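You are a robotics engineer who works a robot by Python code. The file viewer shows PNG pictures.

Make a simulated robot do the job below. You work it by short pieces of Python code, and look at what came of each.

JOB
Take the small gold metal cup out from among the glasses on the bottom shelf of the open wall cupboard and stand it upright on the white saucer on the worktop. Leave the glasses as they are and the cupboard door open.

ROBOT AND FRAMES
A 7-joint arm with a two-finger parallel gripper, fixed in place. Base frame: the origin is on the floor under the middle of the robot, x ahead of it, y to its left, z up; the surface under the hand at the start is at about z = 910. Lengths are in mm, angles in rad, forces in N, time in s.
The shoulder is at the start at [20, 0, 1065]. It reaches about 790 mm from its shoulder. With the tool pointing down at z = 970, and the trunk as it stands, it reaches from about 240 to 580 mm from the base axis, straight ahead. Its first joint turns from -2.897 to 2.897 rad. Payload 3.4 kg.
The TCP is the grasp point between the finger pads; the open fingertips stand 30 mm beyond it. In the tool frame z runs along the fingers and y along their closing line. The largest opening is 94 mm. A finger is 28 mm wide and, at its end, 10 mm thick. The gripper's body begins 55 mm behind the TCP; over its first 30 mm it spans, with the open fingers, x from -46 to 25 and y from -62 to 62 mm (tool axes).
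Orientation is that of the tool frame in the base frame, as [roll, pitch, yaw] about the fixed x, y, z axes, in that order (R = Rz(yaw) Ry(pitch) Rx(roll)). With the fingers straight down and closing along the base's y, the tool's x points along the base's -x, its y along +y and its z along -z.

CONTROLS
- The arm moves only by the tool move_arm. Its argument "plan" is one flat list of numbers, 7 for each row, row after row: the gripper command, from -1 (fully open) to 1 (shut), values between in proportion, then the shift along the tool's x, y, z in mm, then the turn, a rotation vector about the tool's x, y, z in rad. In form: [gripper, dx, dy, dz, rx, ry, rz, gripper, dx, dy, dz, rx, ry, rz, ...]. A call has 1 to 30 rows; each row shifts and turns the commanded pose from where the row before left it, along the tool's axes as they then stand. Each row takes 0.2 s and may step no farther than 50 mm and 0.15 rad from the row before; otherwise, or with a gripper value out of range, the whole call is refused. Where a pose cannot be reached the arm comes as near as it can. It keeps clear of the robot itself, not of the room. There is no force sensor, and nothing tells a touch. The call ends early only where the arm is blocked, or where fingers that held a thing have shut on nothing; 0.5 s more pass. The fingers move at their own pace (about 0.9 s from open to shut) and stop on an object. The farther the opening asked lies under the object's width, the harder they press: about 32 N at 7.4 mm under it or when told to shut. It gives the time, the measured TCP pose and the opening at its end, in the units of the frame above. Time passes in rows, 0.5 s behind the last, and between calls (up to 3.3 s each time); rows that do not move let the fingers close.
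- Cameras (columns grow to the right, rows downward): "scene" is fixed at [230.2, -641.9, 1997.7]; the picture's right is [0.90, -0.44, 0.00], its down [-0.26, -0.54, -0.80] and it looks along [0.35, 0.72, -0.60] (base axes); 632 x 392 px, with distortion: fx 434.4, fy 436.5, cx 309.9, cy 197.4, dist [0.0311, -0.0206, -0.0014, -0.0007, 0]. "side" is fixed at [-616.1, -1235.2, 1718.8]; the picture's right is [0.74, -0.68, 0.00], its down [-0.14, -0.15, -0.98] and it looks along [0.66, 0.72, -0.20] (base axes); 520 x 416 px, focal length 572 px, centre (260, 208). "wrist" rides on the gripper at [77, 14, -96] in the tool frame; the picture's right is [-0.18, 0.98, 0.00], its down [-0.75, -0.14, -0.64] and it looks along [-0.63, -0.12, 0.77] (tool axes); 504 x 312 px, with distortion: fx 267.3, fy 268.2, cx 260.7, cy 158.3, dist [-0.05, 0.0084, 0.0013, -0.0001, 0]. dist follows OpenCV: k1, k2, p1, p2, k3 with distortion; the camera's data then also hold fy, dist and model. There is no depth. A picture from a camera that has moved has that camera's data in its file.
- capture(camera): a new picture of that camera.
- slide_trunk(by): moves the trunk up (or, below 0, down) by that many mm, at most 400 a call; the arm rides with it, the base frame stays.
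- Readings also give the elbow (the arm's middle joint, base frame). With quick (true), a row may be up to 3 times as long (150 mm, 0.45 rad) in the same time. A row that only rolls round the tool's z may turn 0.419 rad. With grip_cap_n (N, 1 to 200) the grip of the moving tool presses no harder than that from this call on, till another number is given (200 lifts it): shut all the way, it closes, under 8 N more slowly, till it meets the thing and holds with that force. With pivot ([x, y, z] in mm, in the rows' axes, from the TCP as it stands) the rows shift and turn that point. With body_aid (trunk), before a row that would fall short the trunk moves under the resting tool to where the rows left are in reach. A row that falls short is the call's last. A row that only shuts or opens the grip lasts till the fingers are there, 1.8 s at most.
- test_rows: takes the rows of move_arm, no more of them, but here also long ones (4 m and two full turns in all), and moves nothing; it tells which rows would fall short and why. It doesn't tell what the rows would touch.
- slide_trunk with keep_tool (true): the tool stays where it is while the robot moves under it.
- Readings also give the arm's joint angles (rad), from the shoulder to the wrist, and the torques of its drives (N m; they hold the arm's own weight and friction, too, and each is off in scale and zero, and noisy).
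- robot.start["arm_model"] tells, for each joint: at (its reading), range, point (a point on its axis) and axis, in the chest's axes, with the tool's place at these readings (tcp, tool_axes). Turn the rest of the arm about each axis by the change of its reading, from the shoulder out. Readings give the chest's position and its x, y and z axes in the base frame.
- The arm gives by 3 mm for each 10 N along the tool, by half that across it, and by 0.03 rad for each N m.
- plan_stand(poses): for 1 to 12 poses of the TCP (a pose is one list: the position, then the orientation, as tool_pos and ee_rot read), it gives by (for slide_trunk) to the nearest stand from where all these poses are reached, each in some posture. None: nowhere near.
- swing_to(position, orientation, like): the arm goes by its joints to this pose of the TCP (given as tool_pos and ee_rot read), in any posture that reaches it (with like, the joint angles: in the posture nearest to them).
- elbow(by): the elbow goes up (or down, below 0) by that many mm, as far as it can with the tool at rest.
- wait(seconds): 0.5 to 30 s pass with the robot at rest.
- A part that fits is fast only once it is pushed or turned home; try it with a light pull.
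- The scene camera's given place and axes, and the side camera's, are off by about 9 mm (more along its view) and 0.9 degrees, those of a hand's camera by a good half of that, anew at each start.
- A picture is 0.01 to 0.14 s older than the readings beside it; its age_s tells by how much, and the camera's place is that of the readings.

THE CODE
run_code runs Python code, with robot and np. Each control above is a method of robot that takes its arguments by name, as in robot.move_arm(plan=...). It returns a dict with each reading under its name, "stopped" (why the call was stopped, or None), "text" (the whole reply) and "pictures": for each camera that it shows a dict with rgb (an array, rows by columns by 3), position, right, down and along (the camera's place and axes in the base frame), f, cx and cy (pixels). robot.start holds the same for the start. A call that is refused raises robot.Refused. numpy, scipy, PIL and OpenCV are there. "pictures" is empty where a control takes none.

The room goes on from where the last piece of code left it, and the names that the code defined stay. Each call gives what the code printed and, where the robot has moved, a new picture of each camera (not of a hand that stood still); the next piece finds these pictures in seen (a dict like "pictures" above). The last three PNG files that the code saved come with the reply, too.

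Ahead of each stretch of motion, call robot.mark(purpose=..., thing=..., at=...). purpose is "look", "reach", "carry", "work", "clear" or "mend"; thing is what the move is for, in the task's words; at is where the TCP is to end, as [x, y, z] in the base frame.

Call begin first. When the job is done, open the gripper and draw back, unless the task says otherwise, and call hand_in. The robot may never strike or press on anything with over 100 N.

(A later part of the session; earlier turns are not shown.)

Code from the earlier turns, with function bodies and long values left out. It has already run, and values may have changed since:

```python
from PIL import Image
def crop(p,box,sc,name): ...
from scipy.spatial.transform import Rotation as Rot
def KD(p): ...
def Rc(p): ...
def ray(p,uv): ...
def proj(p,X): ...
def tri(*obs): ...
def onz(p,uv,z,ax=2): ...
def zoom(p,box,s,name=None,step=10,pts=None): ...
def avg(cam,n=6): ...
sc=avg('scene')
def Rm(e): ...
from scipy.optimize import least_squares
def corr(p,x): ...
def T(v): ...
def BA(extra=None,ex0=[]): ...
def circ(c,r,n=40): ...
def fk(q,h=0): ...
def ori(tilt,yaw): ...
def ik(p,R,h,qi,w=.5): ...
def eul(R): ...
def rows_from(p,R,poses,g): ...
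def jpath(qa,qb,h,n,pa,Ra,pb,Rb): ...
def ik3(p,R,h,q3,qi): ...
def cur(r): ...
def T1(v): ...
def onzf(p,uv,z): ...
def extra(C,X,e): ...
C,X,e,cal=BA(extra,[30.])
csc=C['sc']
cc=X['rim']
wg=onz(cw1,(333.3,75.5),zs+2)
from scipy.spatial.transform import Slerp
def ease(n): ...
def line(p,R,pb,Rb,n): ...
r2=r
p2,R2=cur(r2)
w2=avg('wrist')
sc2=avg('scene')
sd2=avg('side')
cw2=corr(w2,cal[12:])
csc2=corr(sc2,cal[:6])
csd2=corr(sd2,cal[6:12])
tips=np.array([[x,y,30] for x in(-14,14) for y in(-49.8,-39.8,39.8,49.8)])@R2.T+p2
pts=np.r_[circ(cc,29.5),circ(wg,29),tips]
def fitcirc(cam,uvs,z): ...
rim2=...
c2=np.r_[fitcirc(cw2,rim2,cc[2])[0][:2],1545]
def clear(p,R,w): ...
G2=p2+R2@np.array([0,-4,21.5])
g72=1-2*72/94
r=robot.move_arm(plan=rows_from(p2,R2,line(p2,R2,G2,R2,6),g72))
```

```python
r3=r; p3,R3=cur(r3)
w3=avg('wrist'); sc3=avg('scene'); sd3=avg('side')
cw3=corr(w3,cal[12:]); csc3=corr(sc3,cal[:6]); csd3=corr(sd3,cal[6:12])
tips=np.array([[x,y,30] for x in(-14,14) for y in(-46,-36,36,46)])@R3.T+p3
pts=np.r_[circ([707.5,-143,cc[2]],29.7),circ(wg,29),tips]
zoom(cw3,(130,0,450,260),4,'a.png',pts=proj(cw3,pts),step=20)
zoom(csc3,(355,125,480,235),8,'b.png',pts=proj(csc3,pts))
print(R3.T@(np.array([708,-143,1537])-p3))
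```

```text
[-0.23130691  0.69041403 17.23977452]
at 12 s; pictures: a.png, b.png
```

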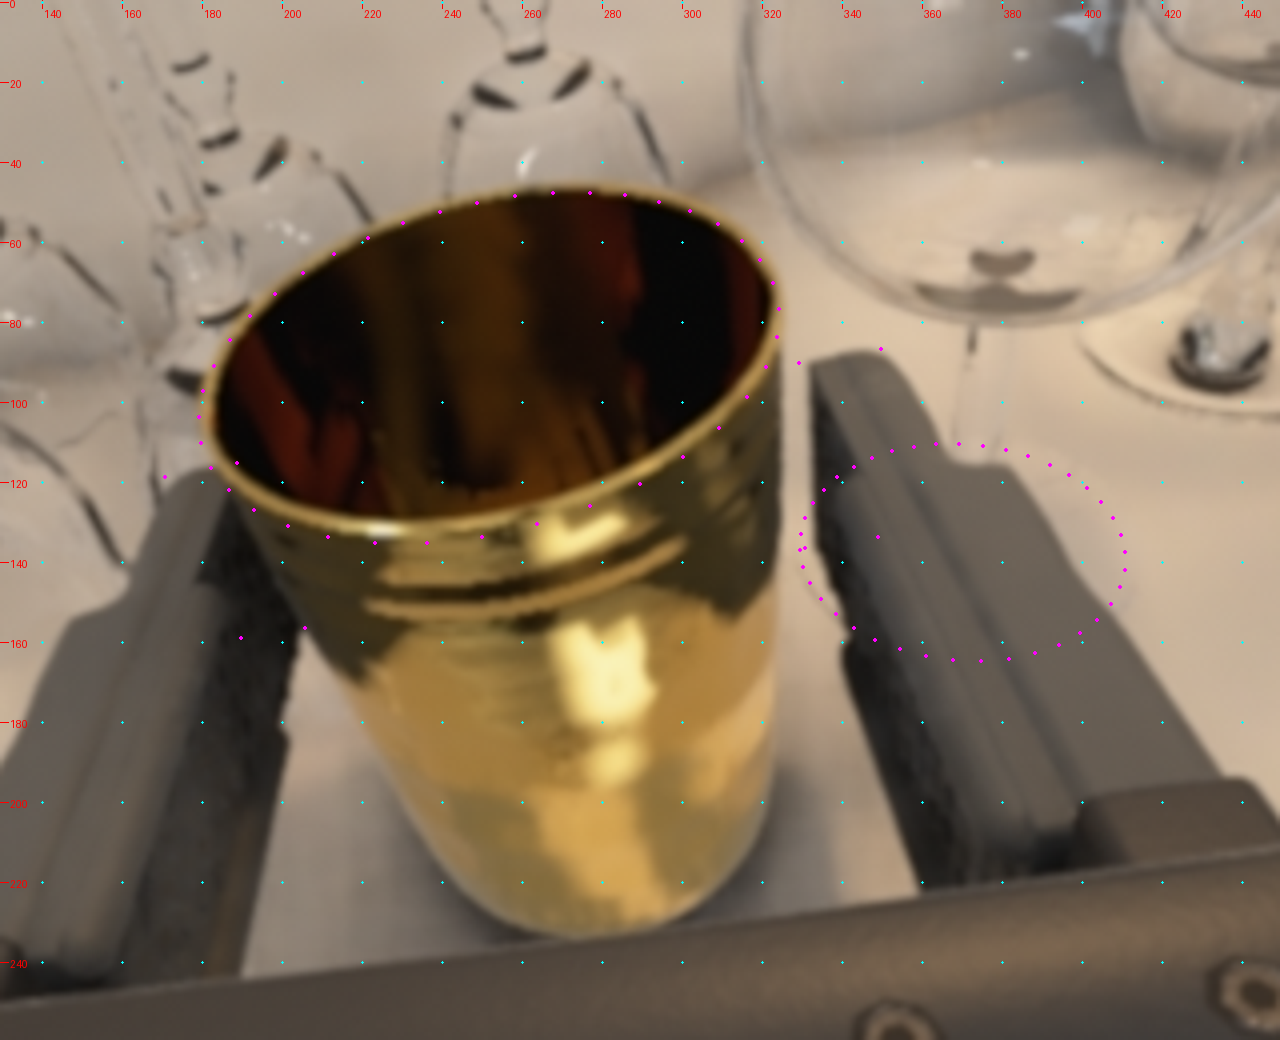

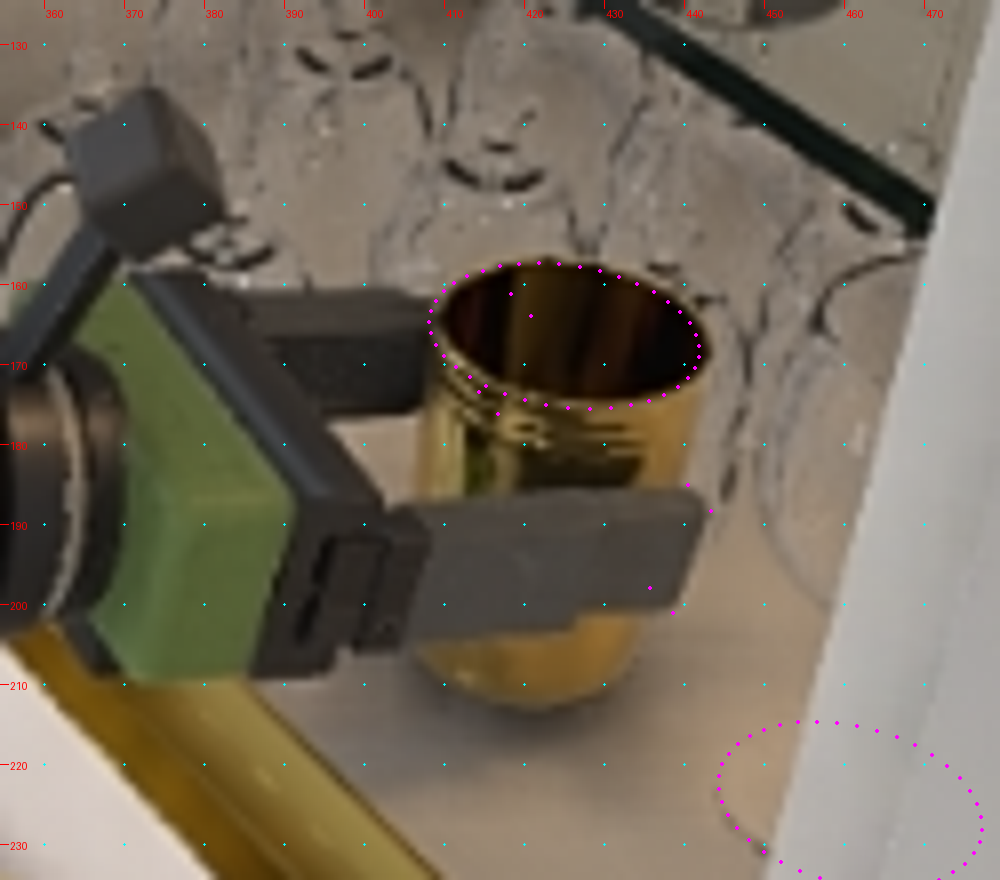

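```python
robot.mark(purpose='reach',thing='small gold metal cup',at=p3.tolist())
r=robot.move_arm(plan=[1,0,0,0,0,0,0],grip_cap_n=24); print(r['text'])
r4=r; p4,R4=cur(r4); w4=avg('wrist',4)
from scipy.interpolate import PchipInterpolator
def spline(P,n):
    P=np.array(P,float); s=np.r_[0,np.cumsum(np.linalg.norm(np.diff(P,axis=0),axis=1))]; return PchipInterpolator(s/s[-1],P)(ease(n))
dh=np.array([np.cos(np.radians(-9)),np.sin(np.radians(-9)),0]); up=np.array([0,0,1.])
out=p4-dh*175+up*24
ps=[(q,R4) for q in spline([p4,p4-dh*4+up*7,p4-dh*25+up*18,p4-dh*90+up*24,out],13)]
plan=rows_from(p4,R4,ps,1)
t=robot.test_rows(plan=plan)['text']; print(out,t)
if 52<r['width']<62 and t.startswith('every') and not r['stopped']:
    robot.mark(purpose='carry',thing='small gold metal cup',at=out.tolist())
    r=robot.move_arm(plan=plan); print(r['text'])
zoom(w4,(130,0,450,260),2,'a.png',step=20)
```

```text
clock: 14.2
tool_pos: [690.8, -139.5, 1539.8]
ee_rot: [3.129, -1.424, -0.146]
width: 59.7
joint angles: [0.36, 0.848, 1.056, 0.4, 0.611, 0.253, 2.196]
joint torques: [-0.04, -25.13, 2.1, -3.68, -1.24, -0.72, 0.03]
elbow: [264.2, -62.2, 1463.2]
joints allow a turn about the tool's z of: [0.873, -6.283]
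trunk travel left (down, up): [-384.0, 1.0]
chest position: [3.1, 0.9, 1263.8]
chest axes: [[1.0, 0.0, -0.002], [0.0, 1.0, -0.0002], [0.002, 0.0002, 1.0]]
[ 517.9545404  -112.12396862 1563.8       ] every row is in reach
clock: 17.8
tool_pos: [518.7, -112.1, 1563.4]
ee_rot: [3.116, -1.43, -0.135]
width: 59.7
joint angles: [1.368, 0.524, 1.899, 1.578, 0.714, -0.061, 2.656]
joint torques: [0.11, -9.29, 4.47, -5.53, -0.94, -1.79, -0.05]
elbow: [81.7, -140.5, 1550.0]
joints allow a turn about the tool's z of: [0.698, -5.934]
trunk travel left (down, up): [-384.0, 1.0]
chest position: [0.7, -0.2, 1263.4]
chest axes: [[1.0, 0.0, -0.0012], [0.0, 1.0, -0.0001], [0.0012, 0.0001, 1.0]]
at 18 s; pictures: scene, wrist, side, a.png
```

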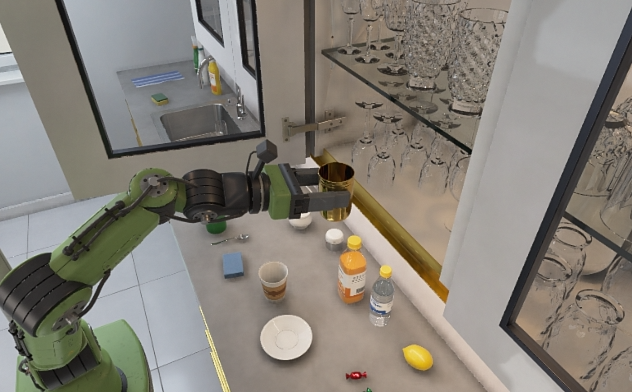

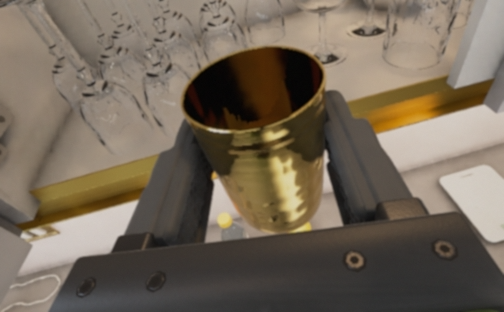

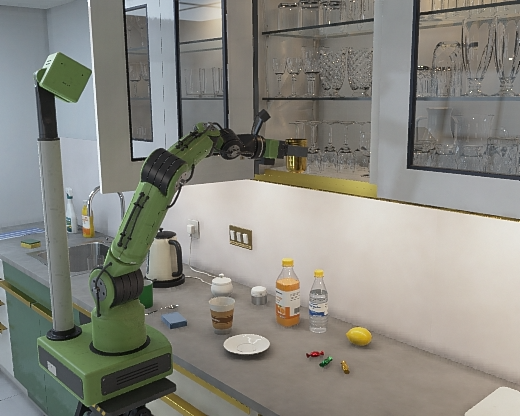

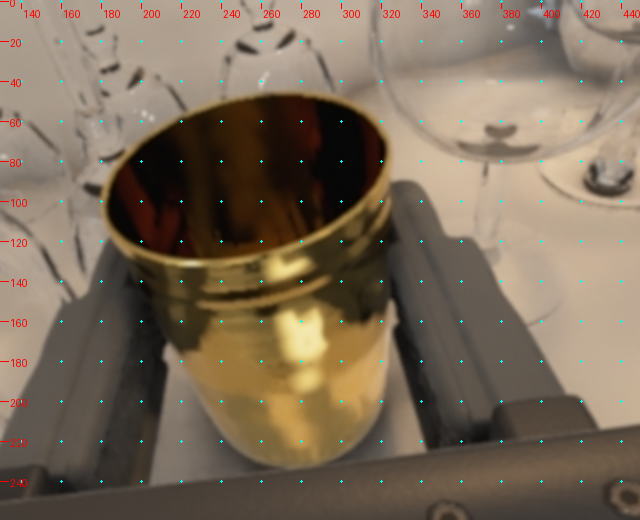

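```python
r5=r; p5,R5=cur(r5); sc5=avg('scene'); sd5=avg('side')
csc5=corr(sc5,cal[:6]); csd5=corr(sd5,cal[6:12])
Rgr=Rot.from_matrix([R3,R4]).mean().as_matrix(); pg=(p3+p4)/2
cb=Rgr.T@(np.array([709,-143,1477])-pg); cax=Rgr.T@up; print('cup base in tool',cb)
well=X['well'].copy()
def Rz(d): return Rot.from_euler('z',d,degrees=True).as_matrix()
for D in(320,350,380):
  for dy in(20,23,26):
    Rp=Rz(dy)@Rgr; pp=well-Rp@cb
    ps=[(pp+[0,0,50+D],Rp),(pp+[0,0,D-4],Rp),(pp-Rp[:,2]*45+[0,0,D+25],Rp),(pp-Rp[:,2]*70+[0,0,D+120],Rp)]
    print(D,dy,pp.round(1),robot.test_rows(plan=rows_from(p5,R5,ps,1))['text'][:150])
def cuppts(p,R):
    Rl=R@Rgr.T; b=p+R@cb
    return np.r_[circ([0,0,93],29.7),circ([0,0,0],20,20)]@Rl.T+b
zoom(csc5,(250,125,490,240),5,'a.png',pts=proj(csc5,cuppts(p5,R5)))
zoom(csd5,(245,105,335,190),11,'b.png',pts=proj(csd5,cuppts(p5,R5)))
zoom(csc5,(250,305,325,370),12,'c.png',pts=proj(csc5,np.r_[circ(well,32),circ(well+[0,0,12],74.5)]))
```

```text
cup base in tool [-59.44401794   0.52770855  27.16243278]
320 20 [479.1  59.3 980.4] would fall short: row 3 (row 3: joint 4 at its end (1 is at the shoulder); short by 8.0 mm and 0.0 rad; another posture of the arm reaches the last po
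320 23 [479.3  58.3 980.4] every row is in reach
320 26 [479.5  57.4 980.4] every row is in reach
350 20 [479.1  59.3 980.4] every row is in reach
350 23 [479.3  58.3 980.4] every row is in reach
350 26 [479.5  57.4 980.4] every row is in reach
380 20 [479.1  59.3 980.4] every row is in reach
380 23 [479.3  58.3 980.4] every row is in reach
380 26 [479.5  57.4 980.4] every row is in reach
at 18 s; pictures: scene, wrist, side, a.png, b.png, c.png
```

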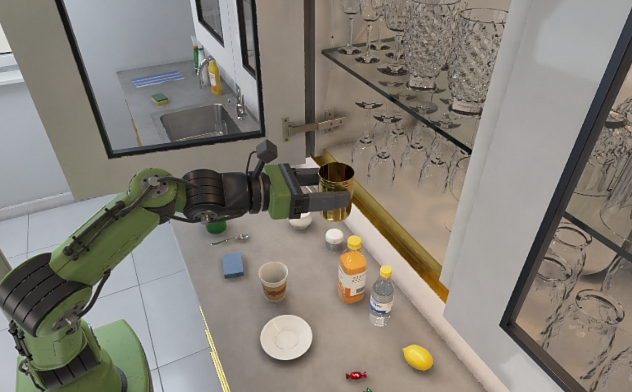

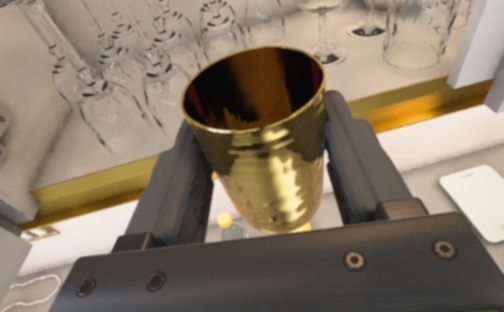

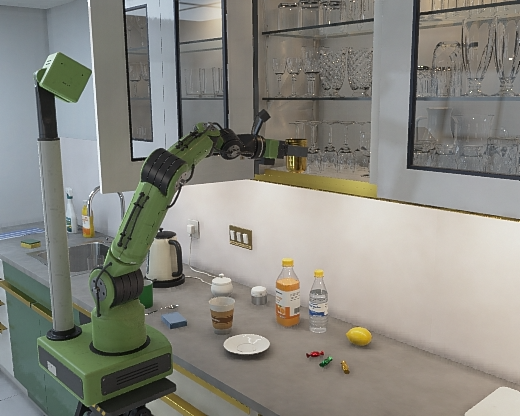

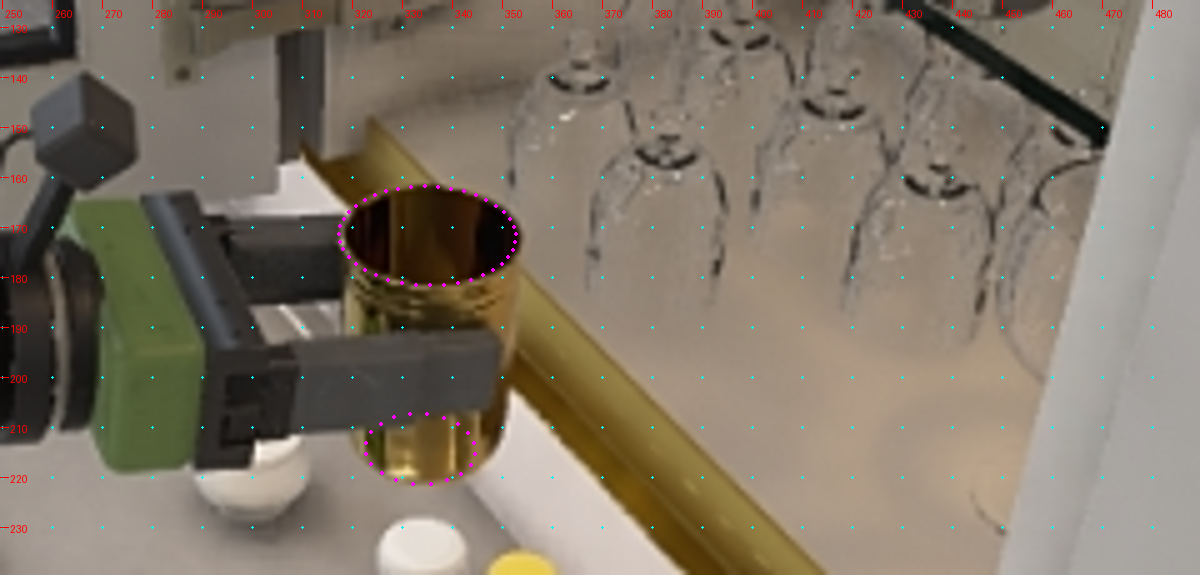

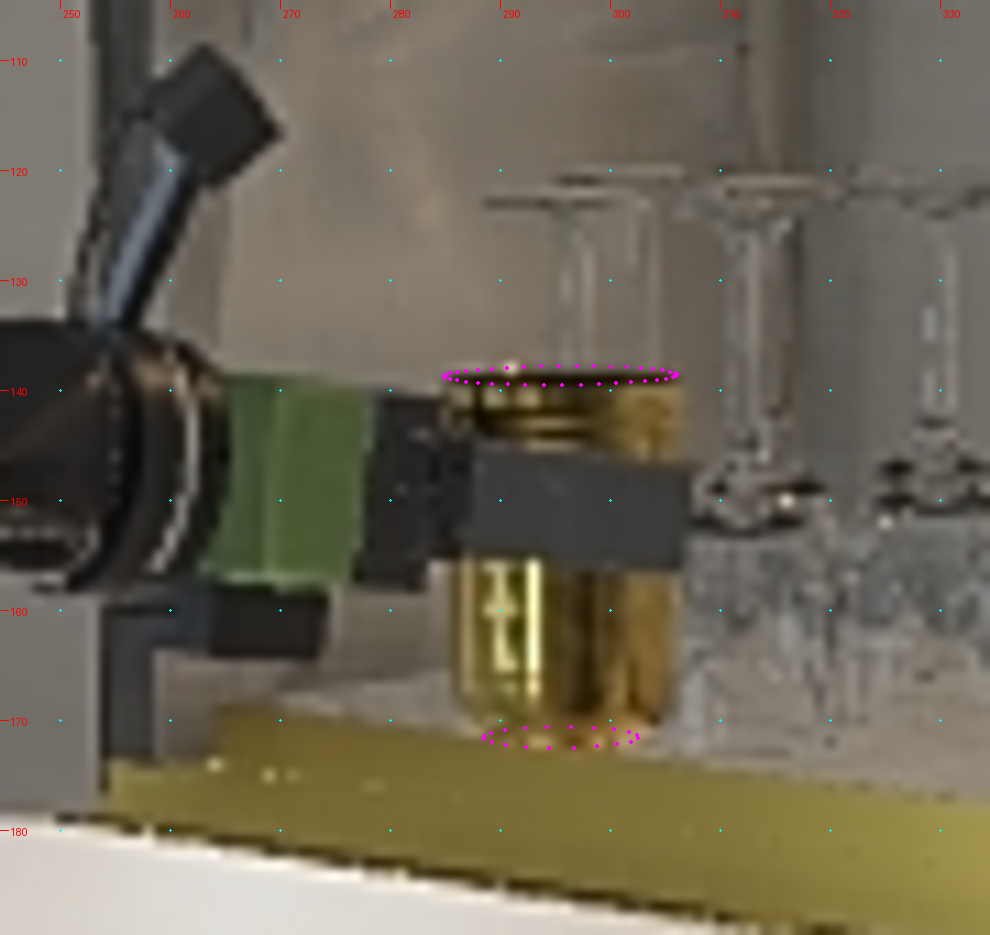

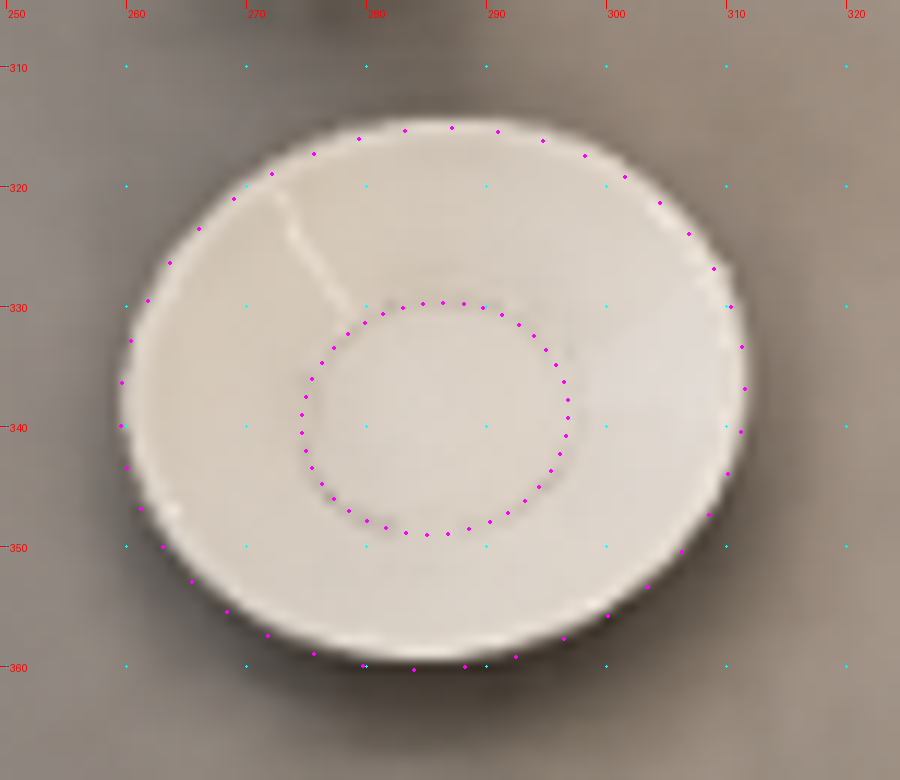

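```python
cb=cb+[0,0,.8]
Rp=Rz(23)@Rgr; pp=well+[.7,0,0]-Rp@cb
robot.mark(purpose='carry',thing='small gold metal cup',at=pp.tolist())
r=robot.slide_trunk(by=-370); print(r['text'])
p,R=cur(r); hov=pp+[0,0,24]
n=14; s=ease(n)[:,None]; ctrl=hov+[0,0,90]
Q=(1-s)**2*p+2*s*(1-s)*ctrl+s**2*hov
fr=(1-(1-s[:,0])**2); sl=Slerp([0,1],Rot.from_matrix([R,Rp]))
ps=[(q,sl(min(f,1)).as_matrix()) for q,f in zip(Q,fr)]
t=robot.test_rows(plan=rows_from(p,R,ps+[(pp-[0,0,4],Rp)],1))['text']; print(t)
if t.startswith('every') and not r['stopped']:
    r=robot.move_arm(plan=rows_from(p,R,ps,1)); print(r['text'])
```

```text
clock: 22.9
tool_pos: [518.5, -113.2, 1193.6]
ee_rot: [3.119, -1.431, -0.137]
width: 59.7
joint angles: [1.36, 0.536, 1.911, 1.578, 0.731, -0.07, 2.648]
joint torques: [-0.28, -9.56, 4.42, -5.44, -0.95, -1.8, -0.02]
elbow: [84.6, -142.1, 1180.2]
trunk travel left (down, up): [-14.0, 371.0]
chest position: [1.6, -0.2, 894.8]
chest axes: [[1.0, 0.0, -0.0012], [0.0, 1.0, -0.0001], [0.0012, 0.0001, 1.0]]
every row is in reach
clock: 26.2
tool_pos: [479.4, 59.4, 1004.1]
ee_rot: [-3.14, -1.423, 0.242]
width: 59.7
joint angles: [1.105, 0.686, 1.766, 2.34, 0.621, -0.698, 2.892]
joint torques: [0.18, -10.91, 5.4, -5.15, -0.4, -1.73, 0.02]
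elbow: [141.5, -164.2, 1149.3]
joints allow a turn about the tool's z of: [0.0, -5.934]
trunk travel left (down, up): [-14.0, 371.0]
chest position: [1.6, -0.0, 894.8]
chest axes: [[1.0, 0.0, -0.0013], [0.0, 1.0, -0.0004], [0.0013, 0.0004, 1.0]]
at 26 s; pictures: scene, wrist, side
```

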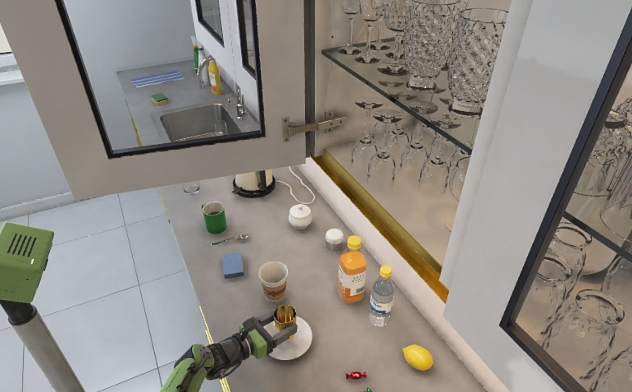

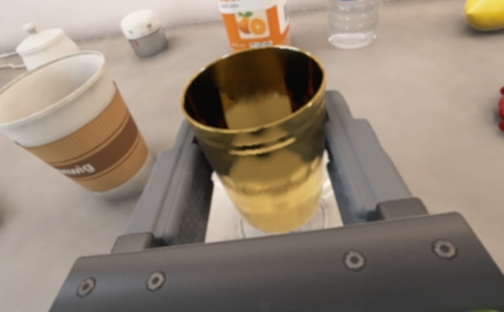

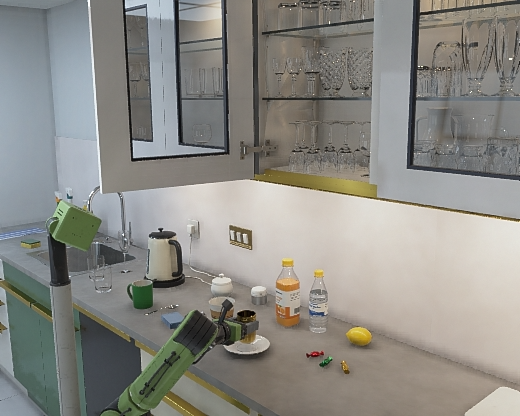

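```python
r6=r; p6,R6=cur(r6); w6=avg('wrist'); sc6=avg('scene'); sd6=avg('side')
cw6=corr(w6,cal[12:]); csc6=corr(sc6,cal[:6]); csd6=corr(sd6,cal[6:12])
print('cup base',p6+R6@cb,'axis',R6@cax)
sp=np.r_[circ(well,32.5),circ(well+[0,0,14],74.5)]
zoom(cw6,(170,30,370,260),5,'a.png',pts=proj(cw6,np.r_[sp,cuppts(p6,R6)]),step=20)
zoom(csc6,(240,290,325,370),12,'b.png',pts=proj(csc6,np.r_[sp,cuppts(p6,R6)]))
zoom(csd6,(205,295,285,370),13,'c.png',pts=proj(csd6,np.r_[sp,cuppts(p6,R6)]))
```

```text
cup base [497.86964314  63.46132545 941.18620731] axis [ 0.0025987  -0.00005886  0.99999662]
at 26 s; pictures: a.png, b.png, c.png
```

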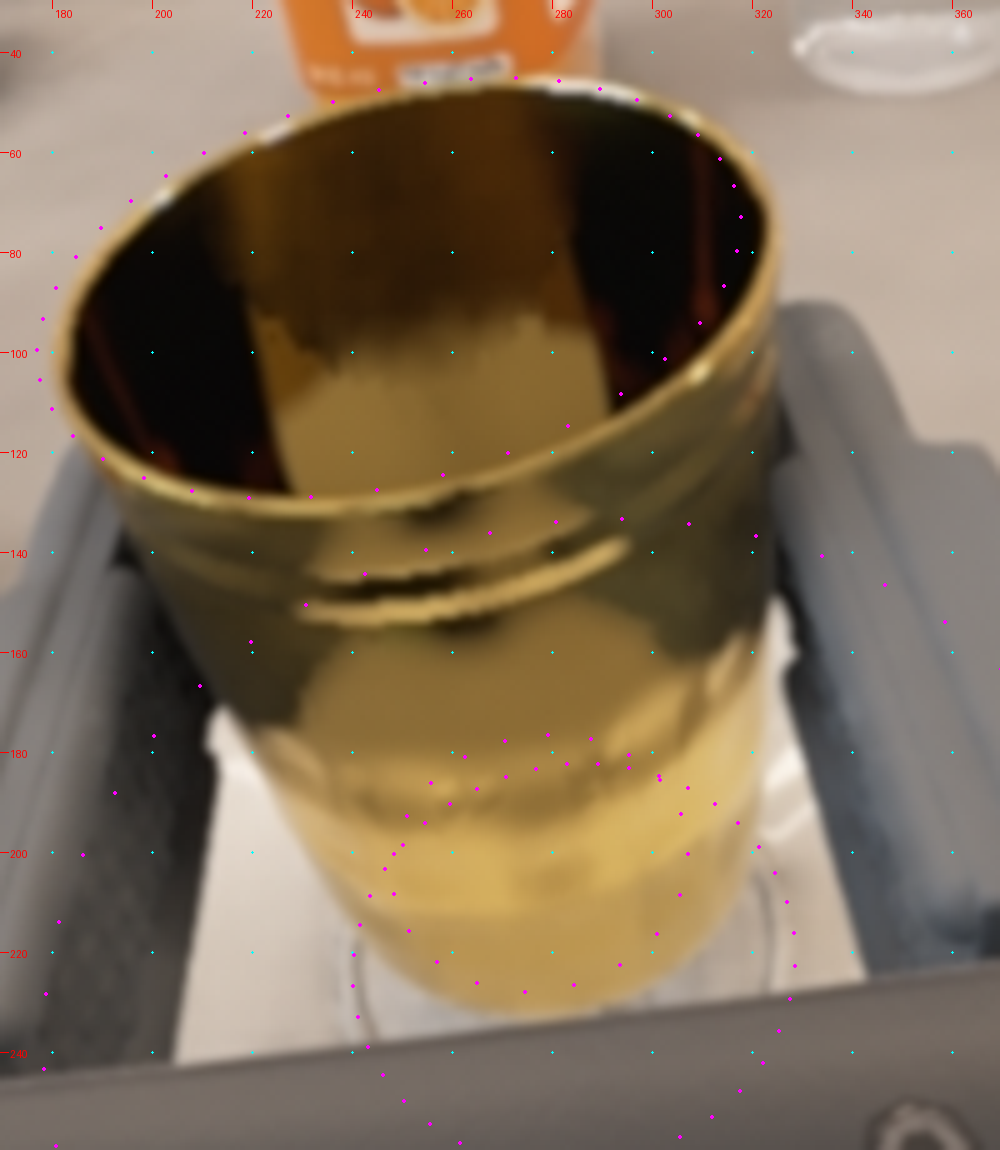

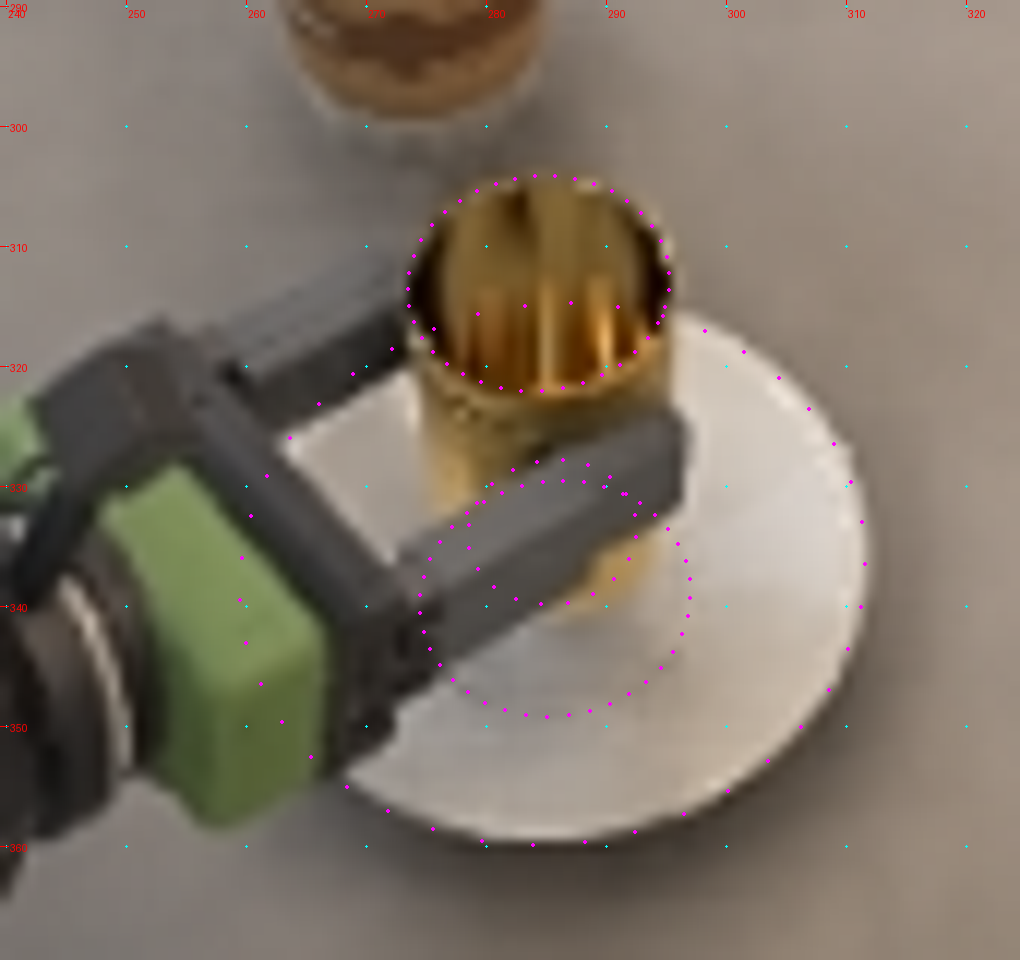

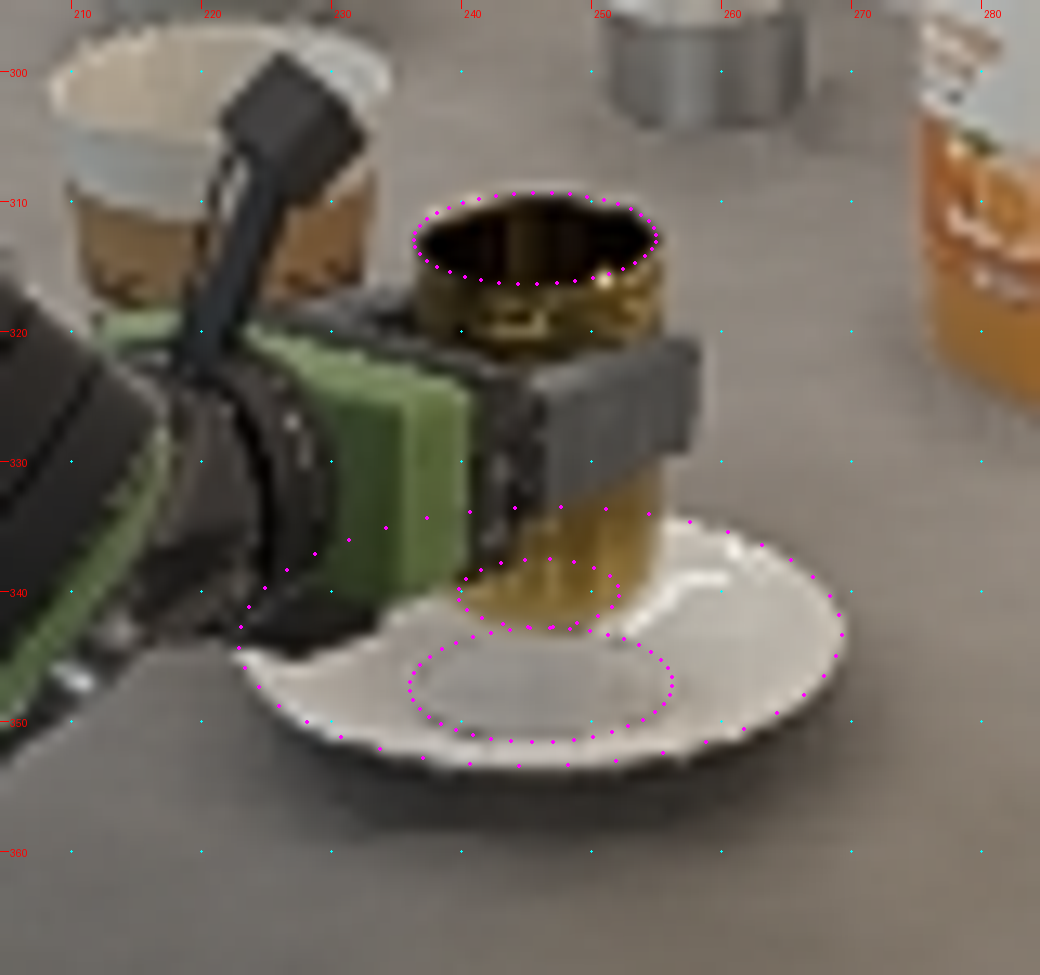

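```python
tgt=p6+[-.5,0.5,-25]
robot.mark(purpose='carry',thing='small gold metal cup',at=tgt.tolist())
r=robot.move_arm(plan=rows_from(p6,R6,line(p6,R6,tgt,R6,7),1)); print(r['text'])
r7=r; p7,R7=cur(r7); w7=avg('wrist'); sd7=avg('side')
cw7=corr(w7,cal[12:]); csd7=corr(sd7,cal[6:12])
print('cup base',p7+R7@cb,'axis',R7@cax)
zoom(cw7,(170,30,370,260),5,'a.png',step=20)
zoom(csd7,(205,295,285,370),13,'c.png',pts=proj(csd7,np.r_[sp,cuppts(p7,R7)]))
```

```text
clock: 28.5
tool_pos: [478.7, 59.9, 980.2]
ee_rot: [-3.14, -1.421, 0.239]
width: 59.7
joint angles: [1.035, 0.717, 1.677, 2.388, 0.63, -0.798, 2.904]
joint torques: [0.42, -12.07, 5.52, -4.65, -0.37, -1.86, 0.03]
elbow: [154.4, -165.2, 1139.6]
joints allow a turn about the tool's z of: [0.0, -5.934]
trunk travel left (down, up): [-14.0, 371.0]
chest position: [1.7, -0.0, 894.8]
chest axes: [[1.0, 0.0, -0.0014], [0.0, 1.0, -0.0004], [0.0014, 0.0004, 1.0]]
cup base [497.05945637  63.87610209 917.24852372] axis [0.00454165 0.0004068  0.9999896 ]
at 28 s; pictures: scene, wrist, side, a.png, c.png
```

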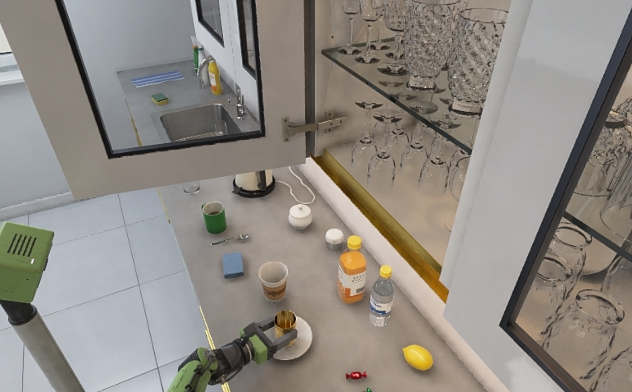

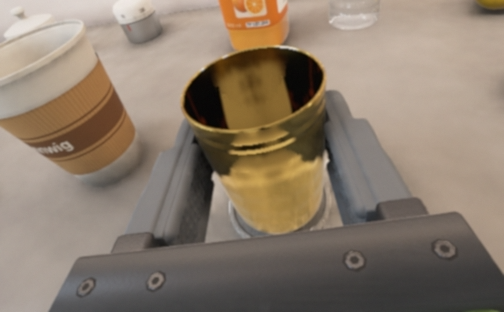

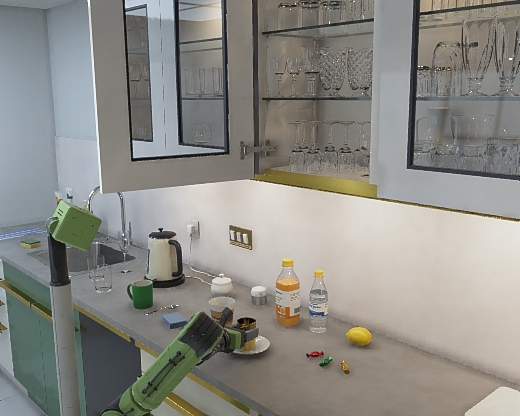

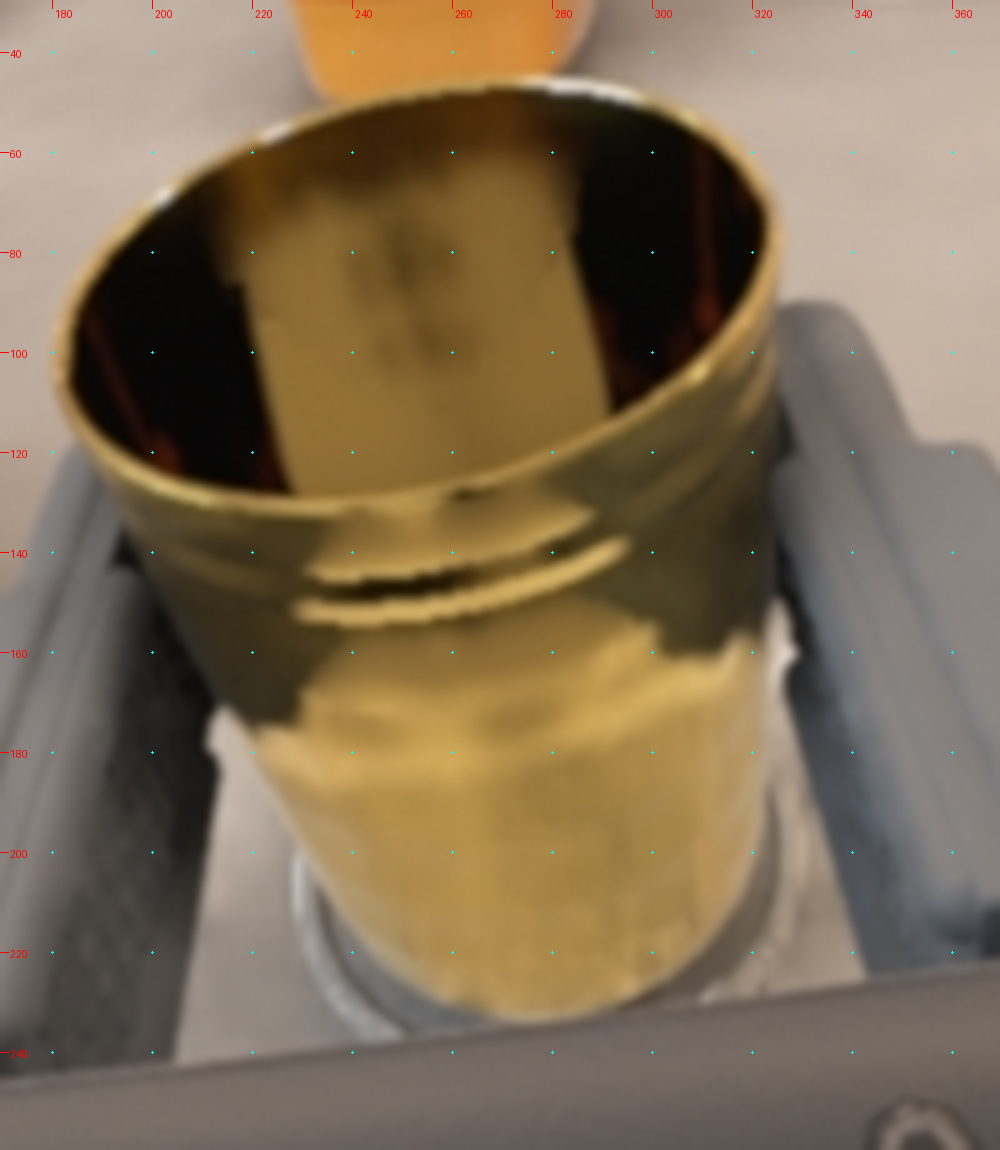

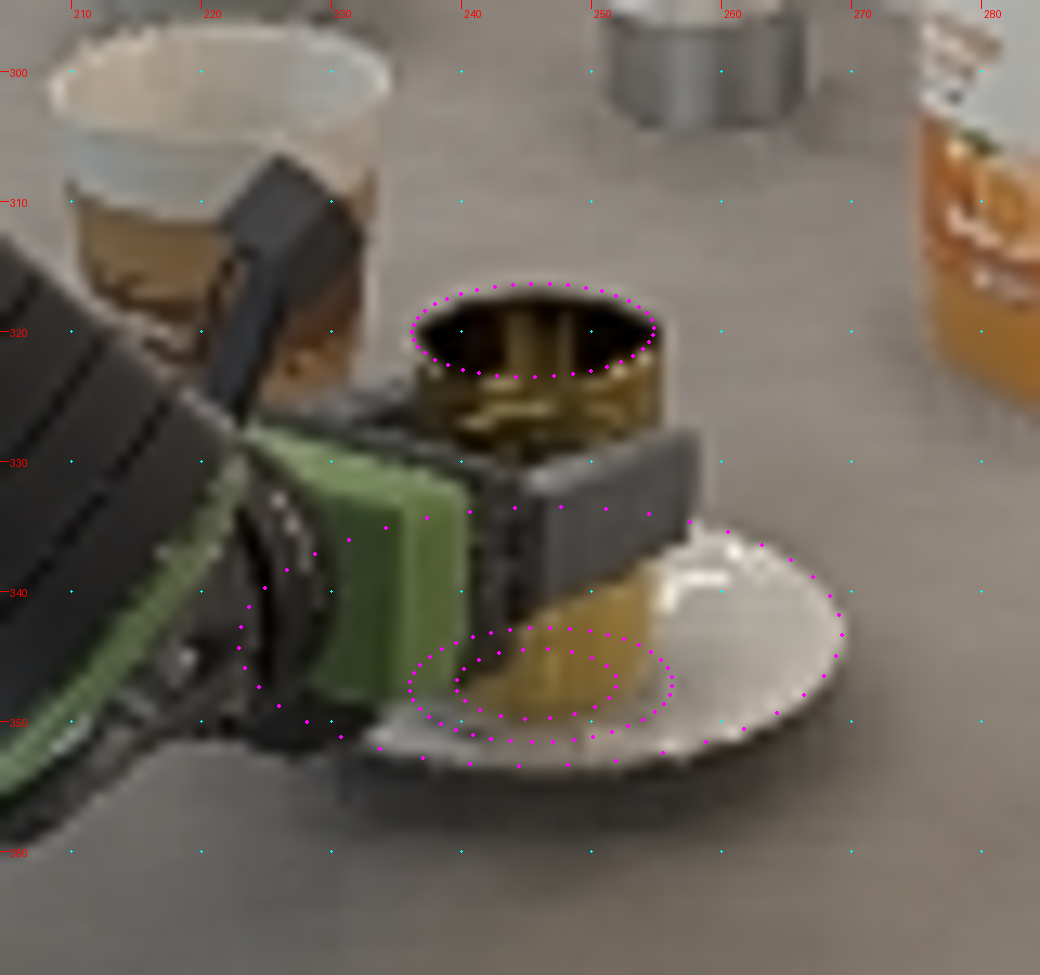

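```python
tgt=p7+[0,0,-2.5]
robot.mark(purpose='carry',thing='small gold metal cup',at=tgt.tolist())
r=robot.move_arm(plan=rows_from(p7,R7,line(p7,R7,tgt,R7,2),1)); print(r['text'])
r8=r; p8,R8=cur(r8); w8=avg('wrist')
print('cup base',p8+R8@cb,'axis',R8@cax)
zoom(w8,(170,30,370,260),5,'a.png',step=20)
```

```text
clock: 29.1
tool_pos: [478.1, 58.9, 979.1]
ee_rot: [3.14, -1.424, 0.245]
width: 59.7
joint angles: [1.033, 0.723, 1.674, 2.389, 0.628, -0.805, 2.899]
joint torques: [0.51, -10.33, 4.37, -3.98, -0.23, -0.99, -0.01]
elbow: [157.9, -160.4, 1140.5]
joints allow a turn about the tool's z of: [0.0, -5.934]
trunk travel left (down, up): [-14.0, 371.0]
chest position: [1.3, -0.0, 894.9]
chest axes: [[1.0, 0.0, -0.0009], [0.0, 1.0, -0.0004], [0.0009, 0.0004, 1.0]]
cup base [496.63839295  62.94516147 916.20538936] axis [0.0015155  0.00015343 0.99999884]
at 29 s; pictures: scene, wrist, side, a.png
```

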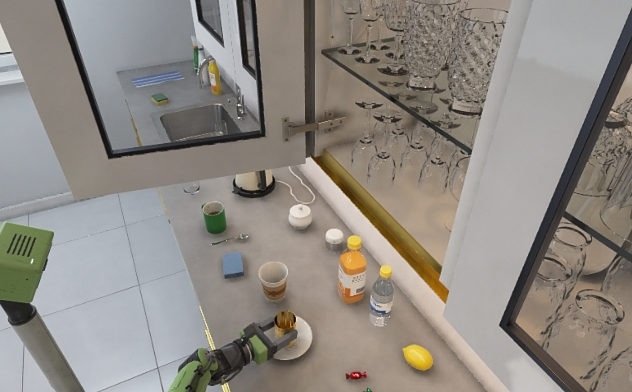

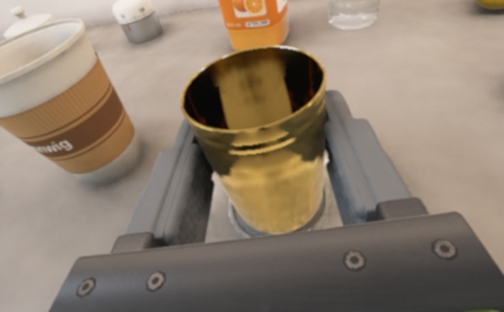

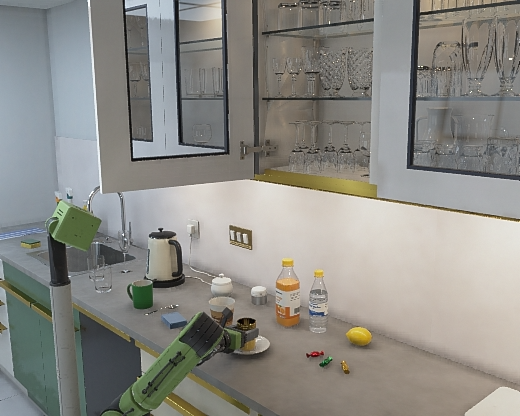

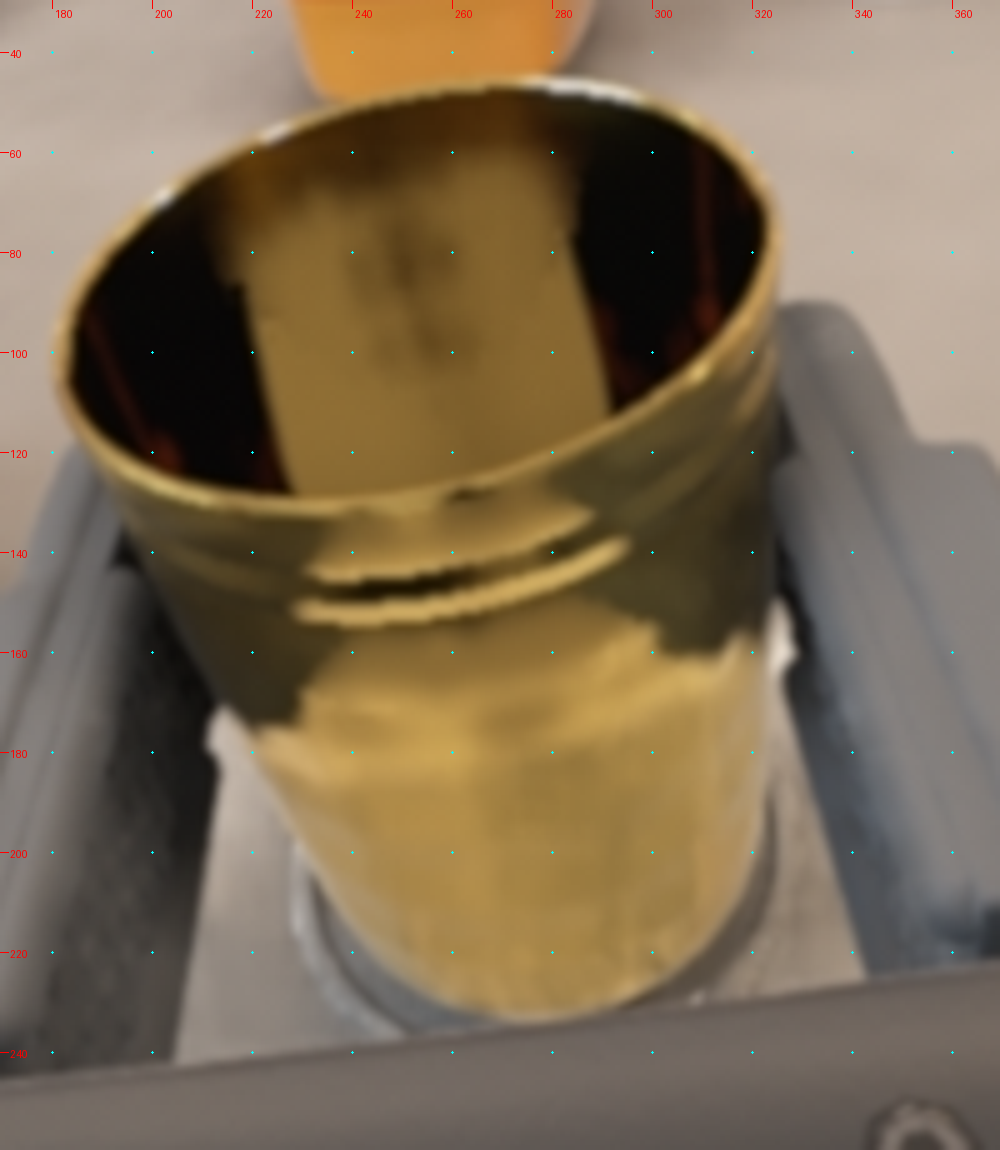

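```python
d8=R8[:,2].copy(); d8[2]=0; d8/=np.linalg.norm(d8)
end=p8-d8*70+up*140
ps=[(p8,R8)]+line(p8,R8,end,R8,9)
plan=rows_from(p8,R8,ps,-1)
t=robot.test_rows(plan=plan)['text']; print(t)
if t.startswith('every'):
    robot.mark(purpose='clear',thing='small gold metal cup',at=end.tolist())
    r=robot.move_arm(plan=plan); print(r['text'])
    sc9=avg('scene'); sd9=avg('side')
    zoom(sd9,(205,295,285,370),10,'a.png')
    A=zoom(sc,(300,20,632,392),2.5,step=1000);B=zoom(sc9,(300,20,632,392),2.5,step=1000)
    Image.fromarray(np.hstack([np.array(A),np.array(B)])).save('b.png')
    zoom(sc9,(240,290,325,370),10,'c.png',pts=proj(csc,sp))
```

```text
every row is in reach
clock: 32.2
tool_pos: [410.1, 41.8, 1119.7]
ee_rot: [3.138, -1.424, 0.245]
width: 94.0
joint angles: [1.641, 0.642, 2.44, 2.236, 0.686, -0.215, 2.923]
joint torques: [-0.4, -4.75, 3.55, -5.78, -0.39, -1.6, -0.01]
elbow: [31.4, -171.0, 1168.6]
joints allow a turn about the tool's z of: [0.0, -5.934]
trunk travel left (down, up): [-14.0, 371.0]
chest position: [0.9, 0.6, 893.1]
chest axes: [[1.0, 0.0, -0.0007], [0.0, 1.0, -0.0003], [0.0007, 0.0003, 1.0]]
at 32 s; pictures: scene, wrist, side, a.png, b.png, c.png
```

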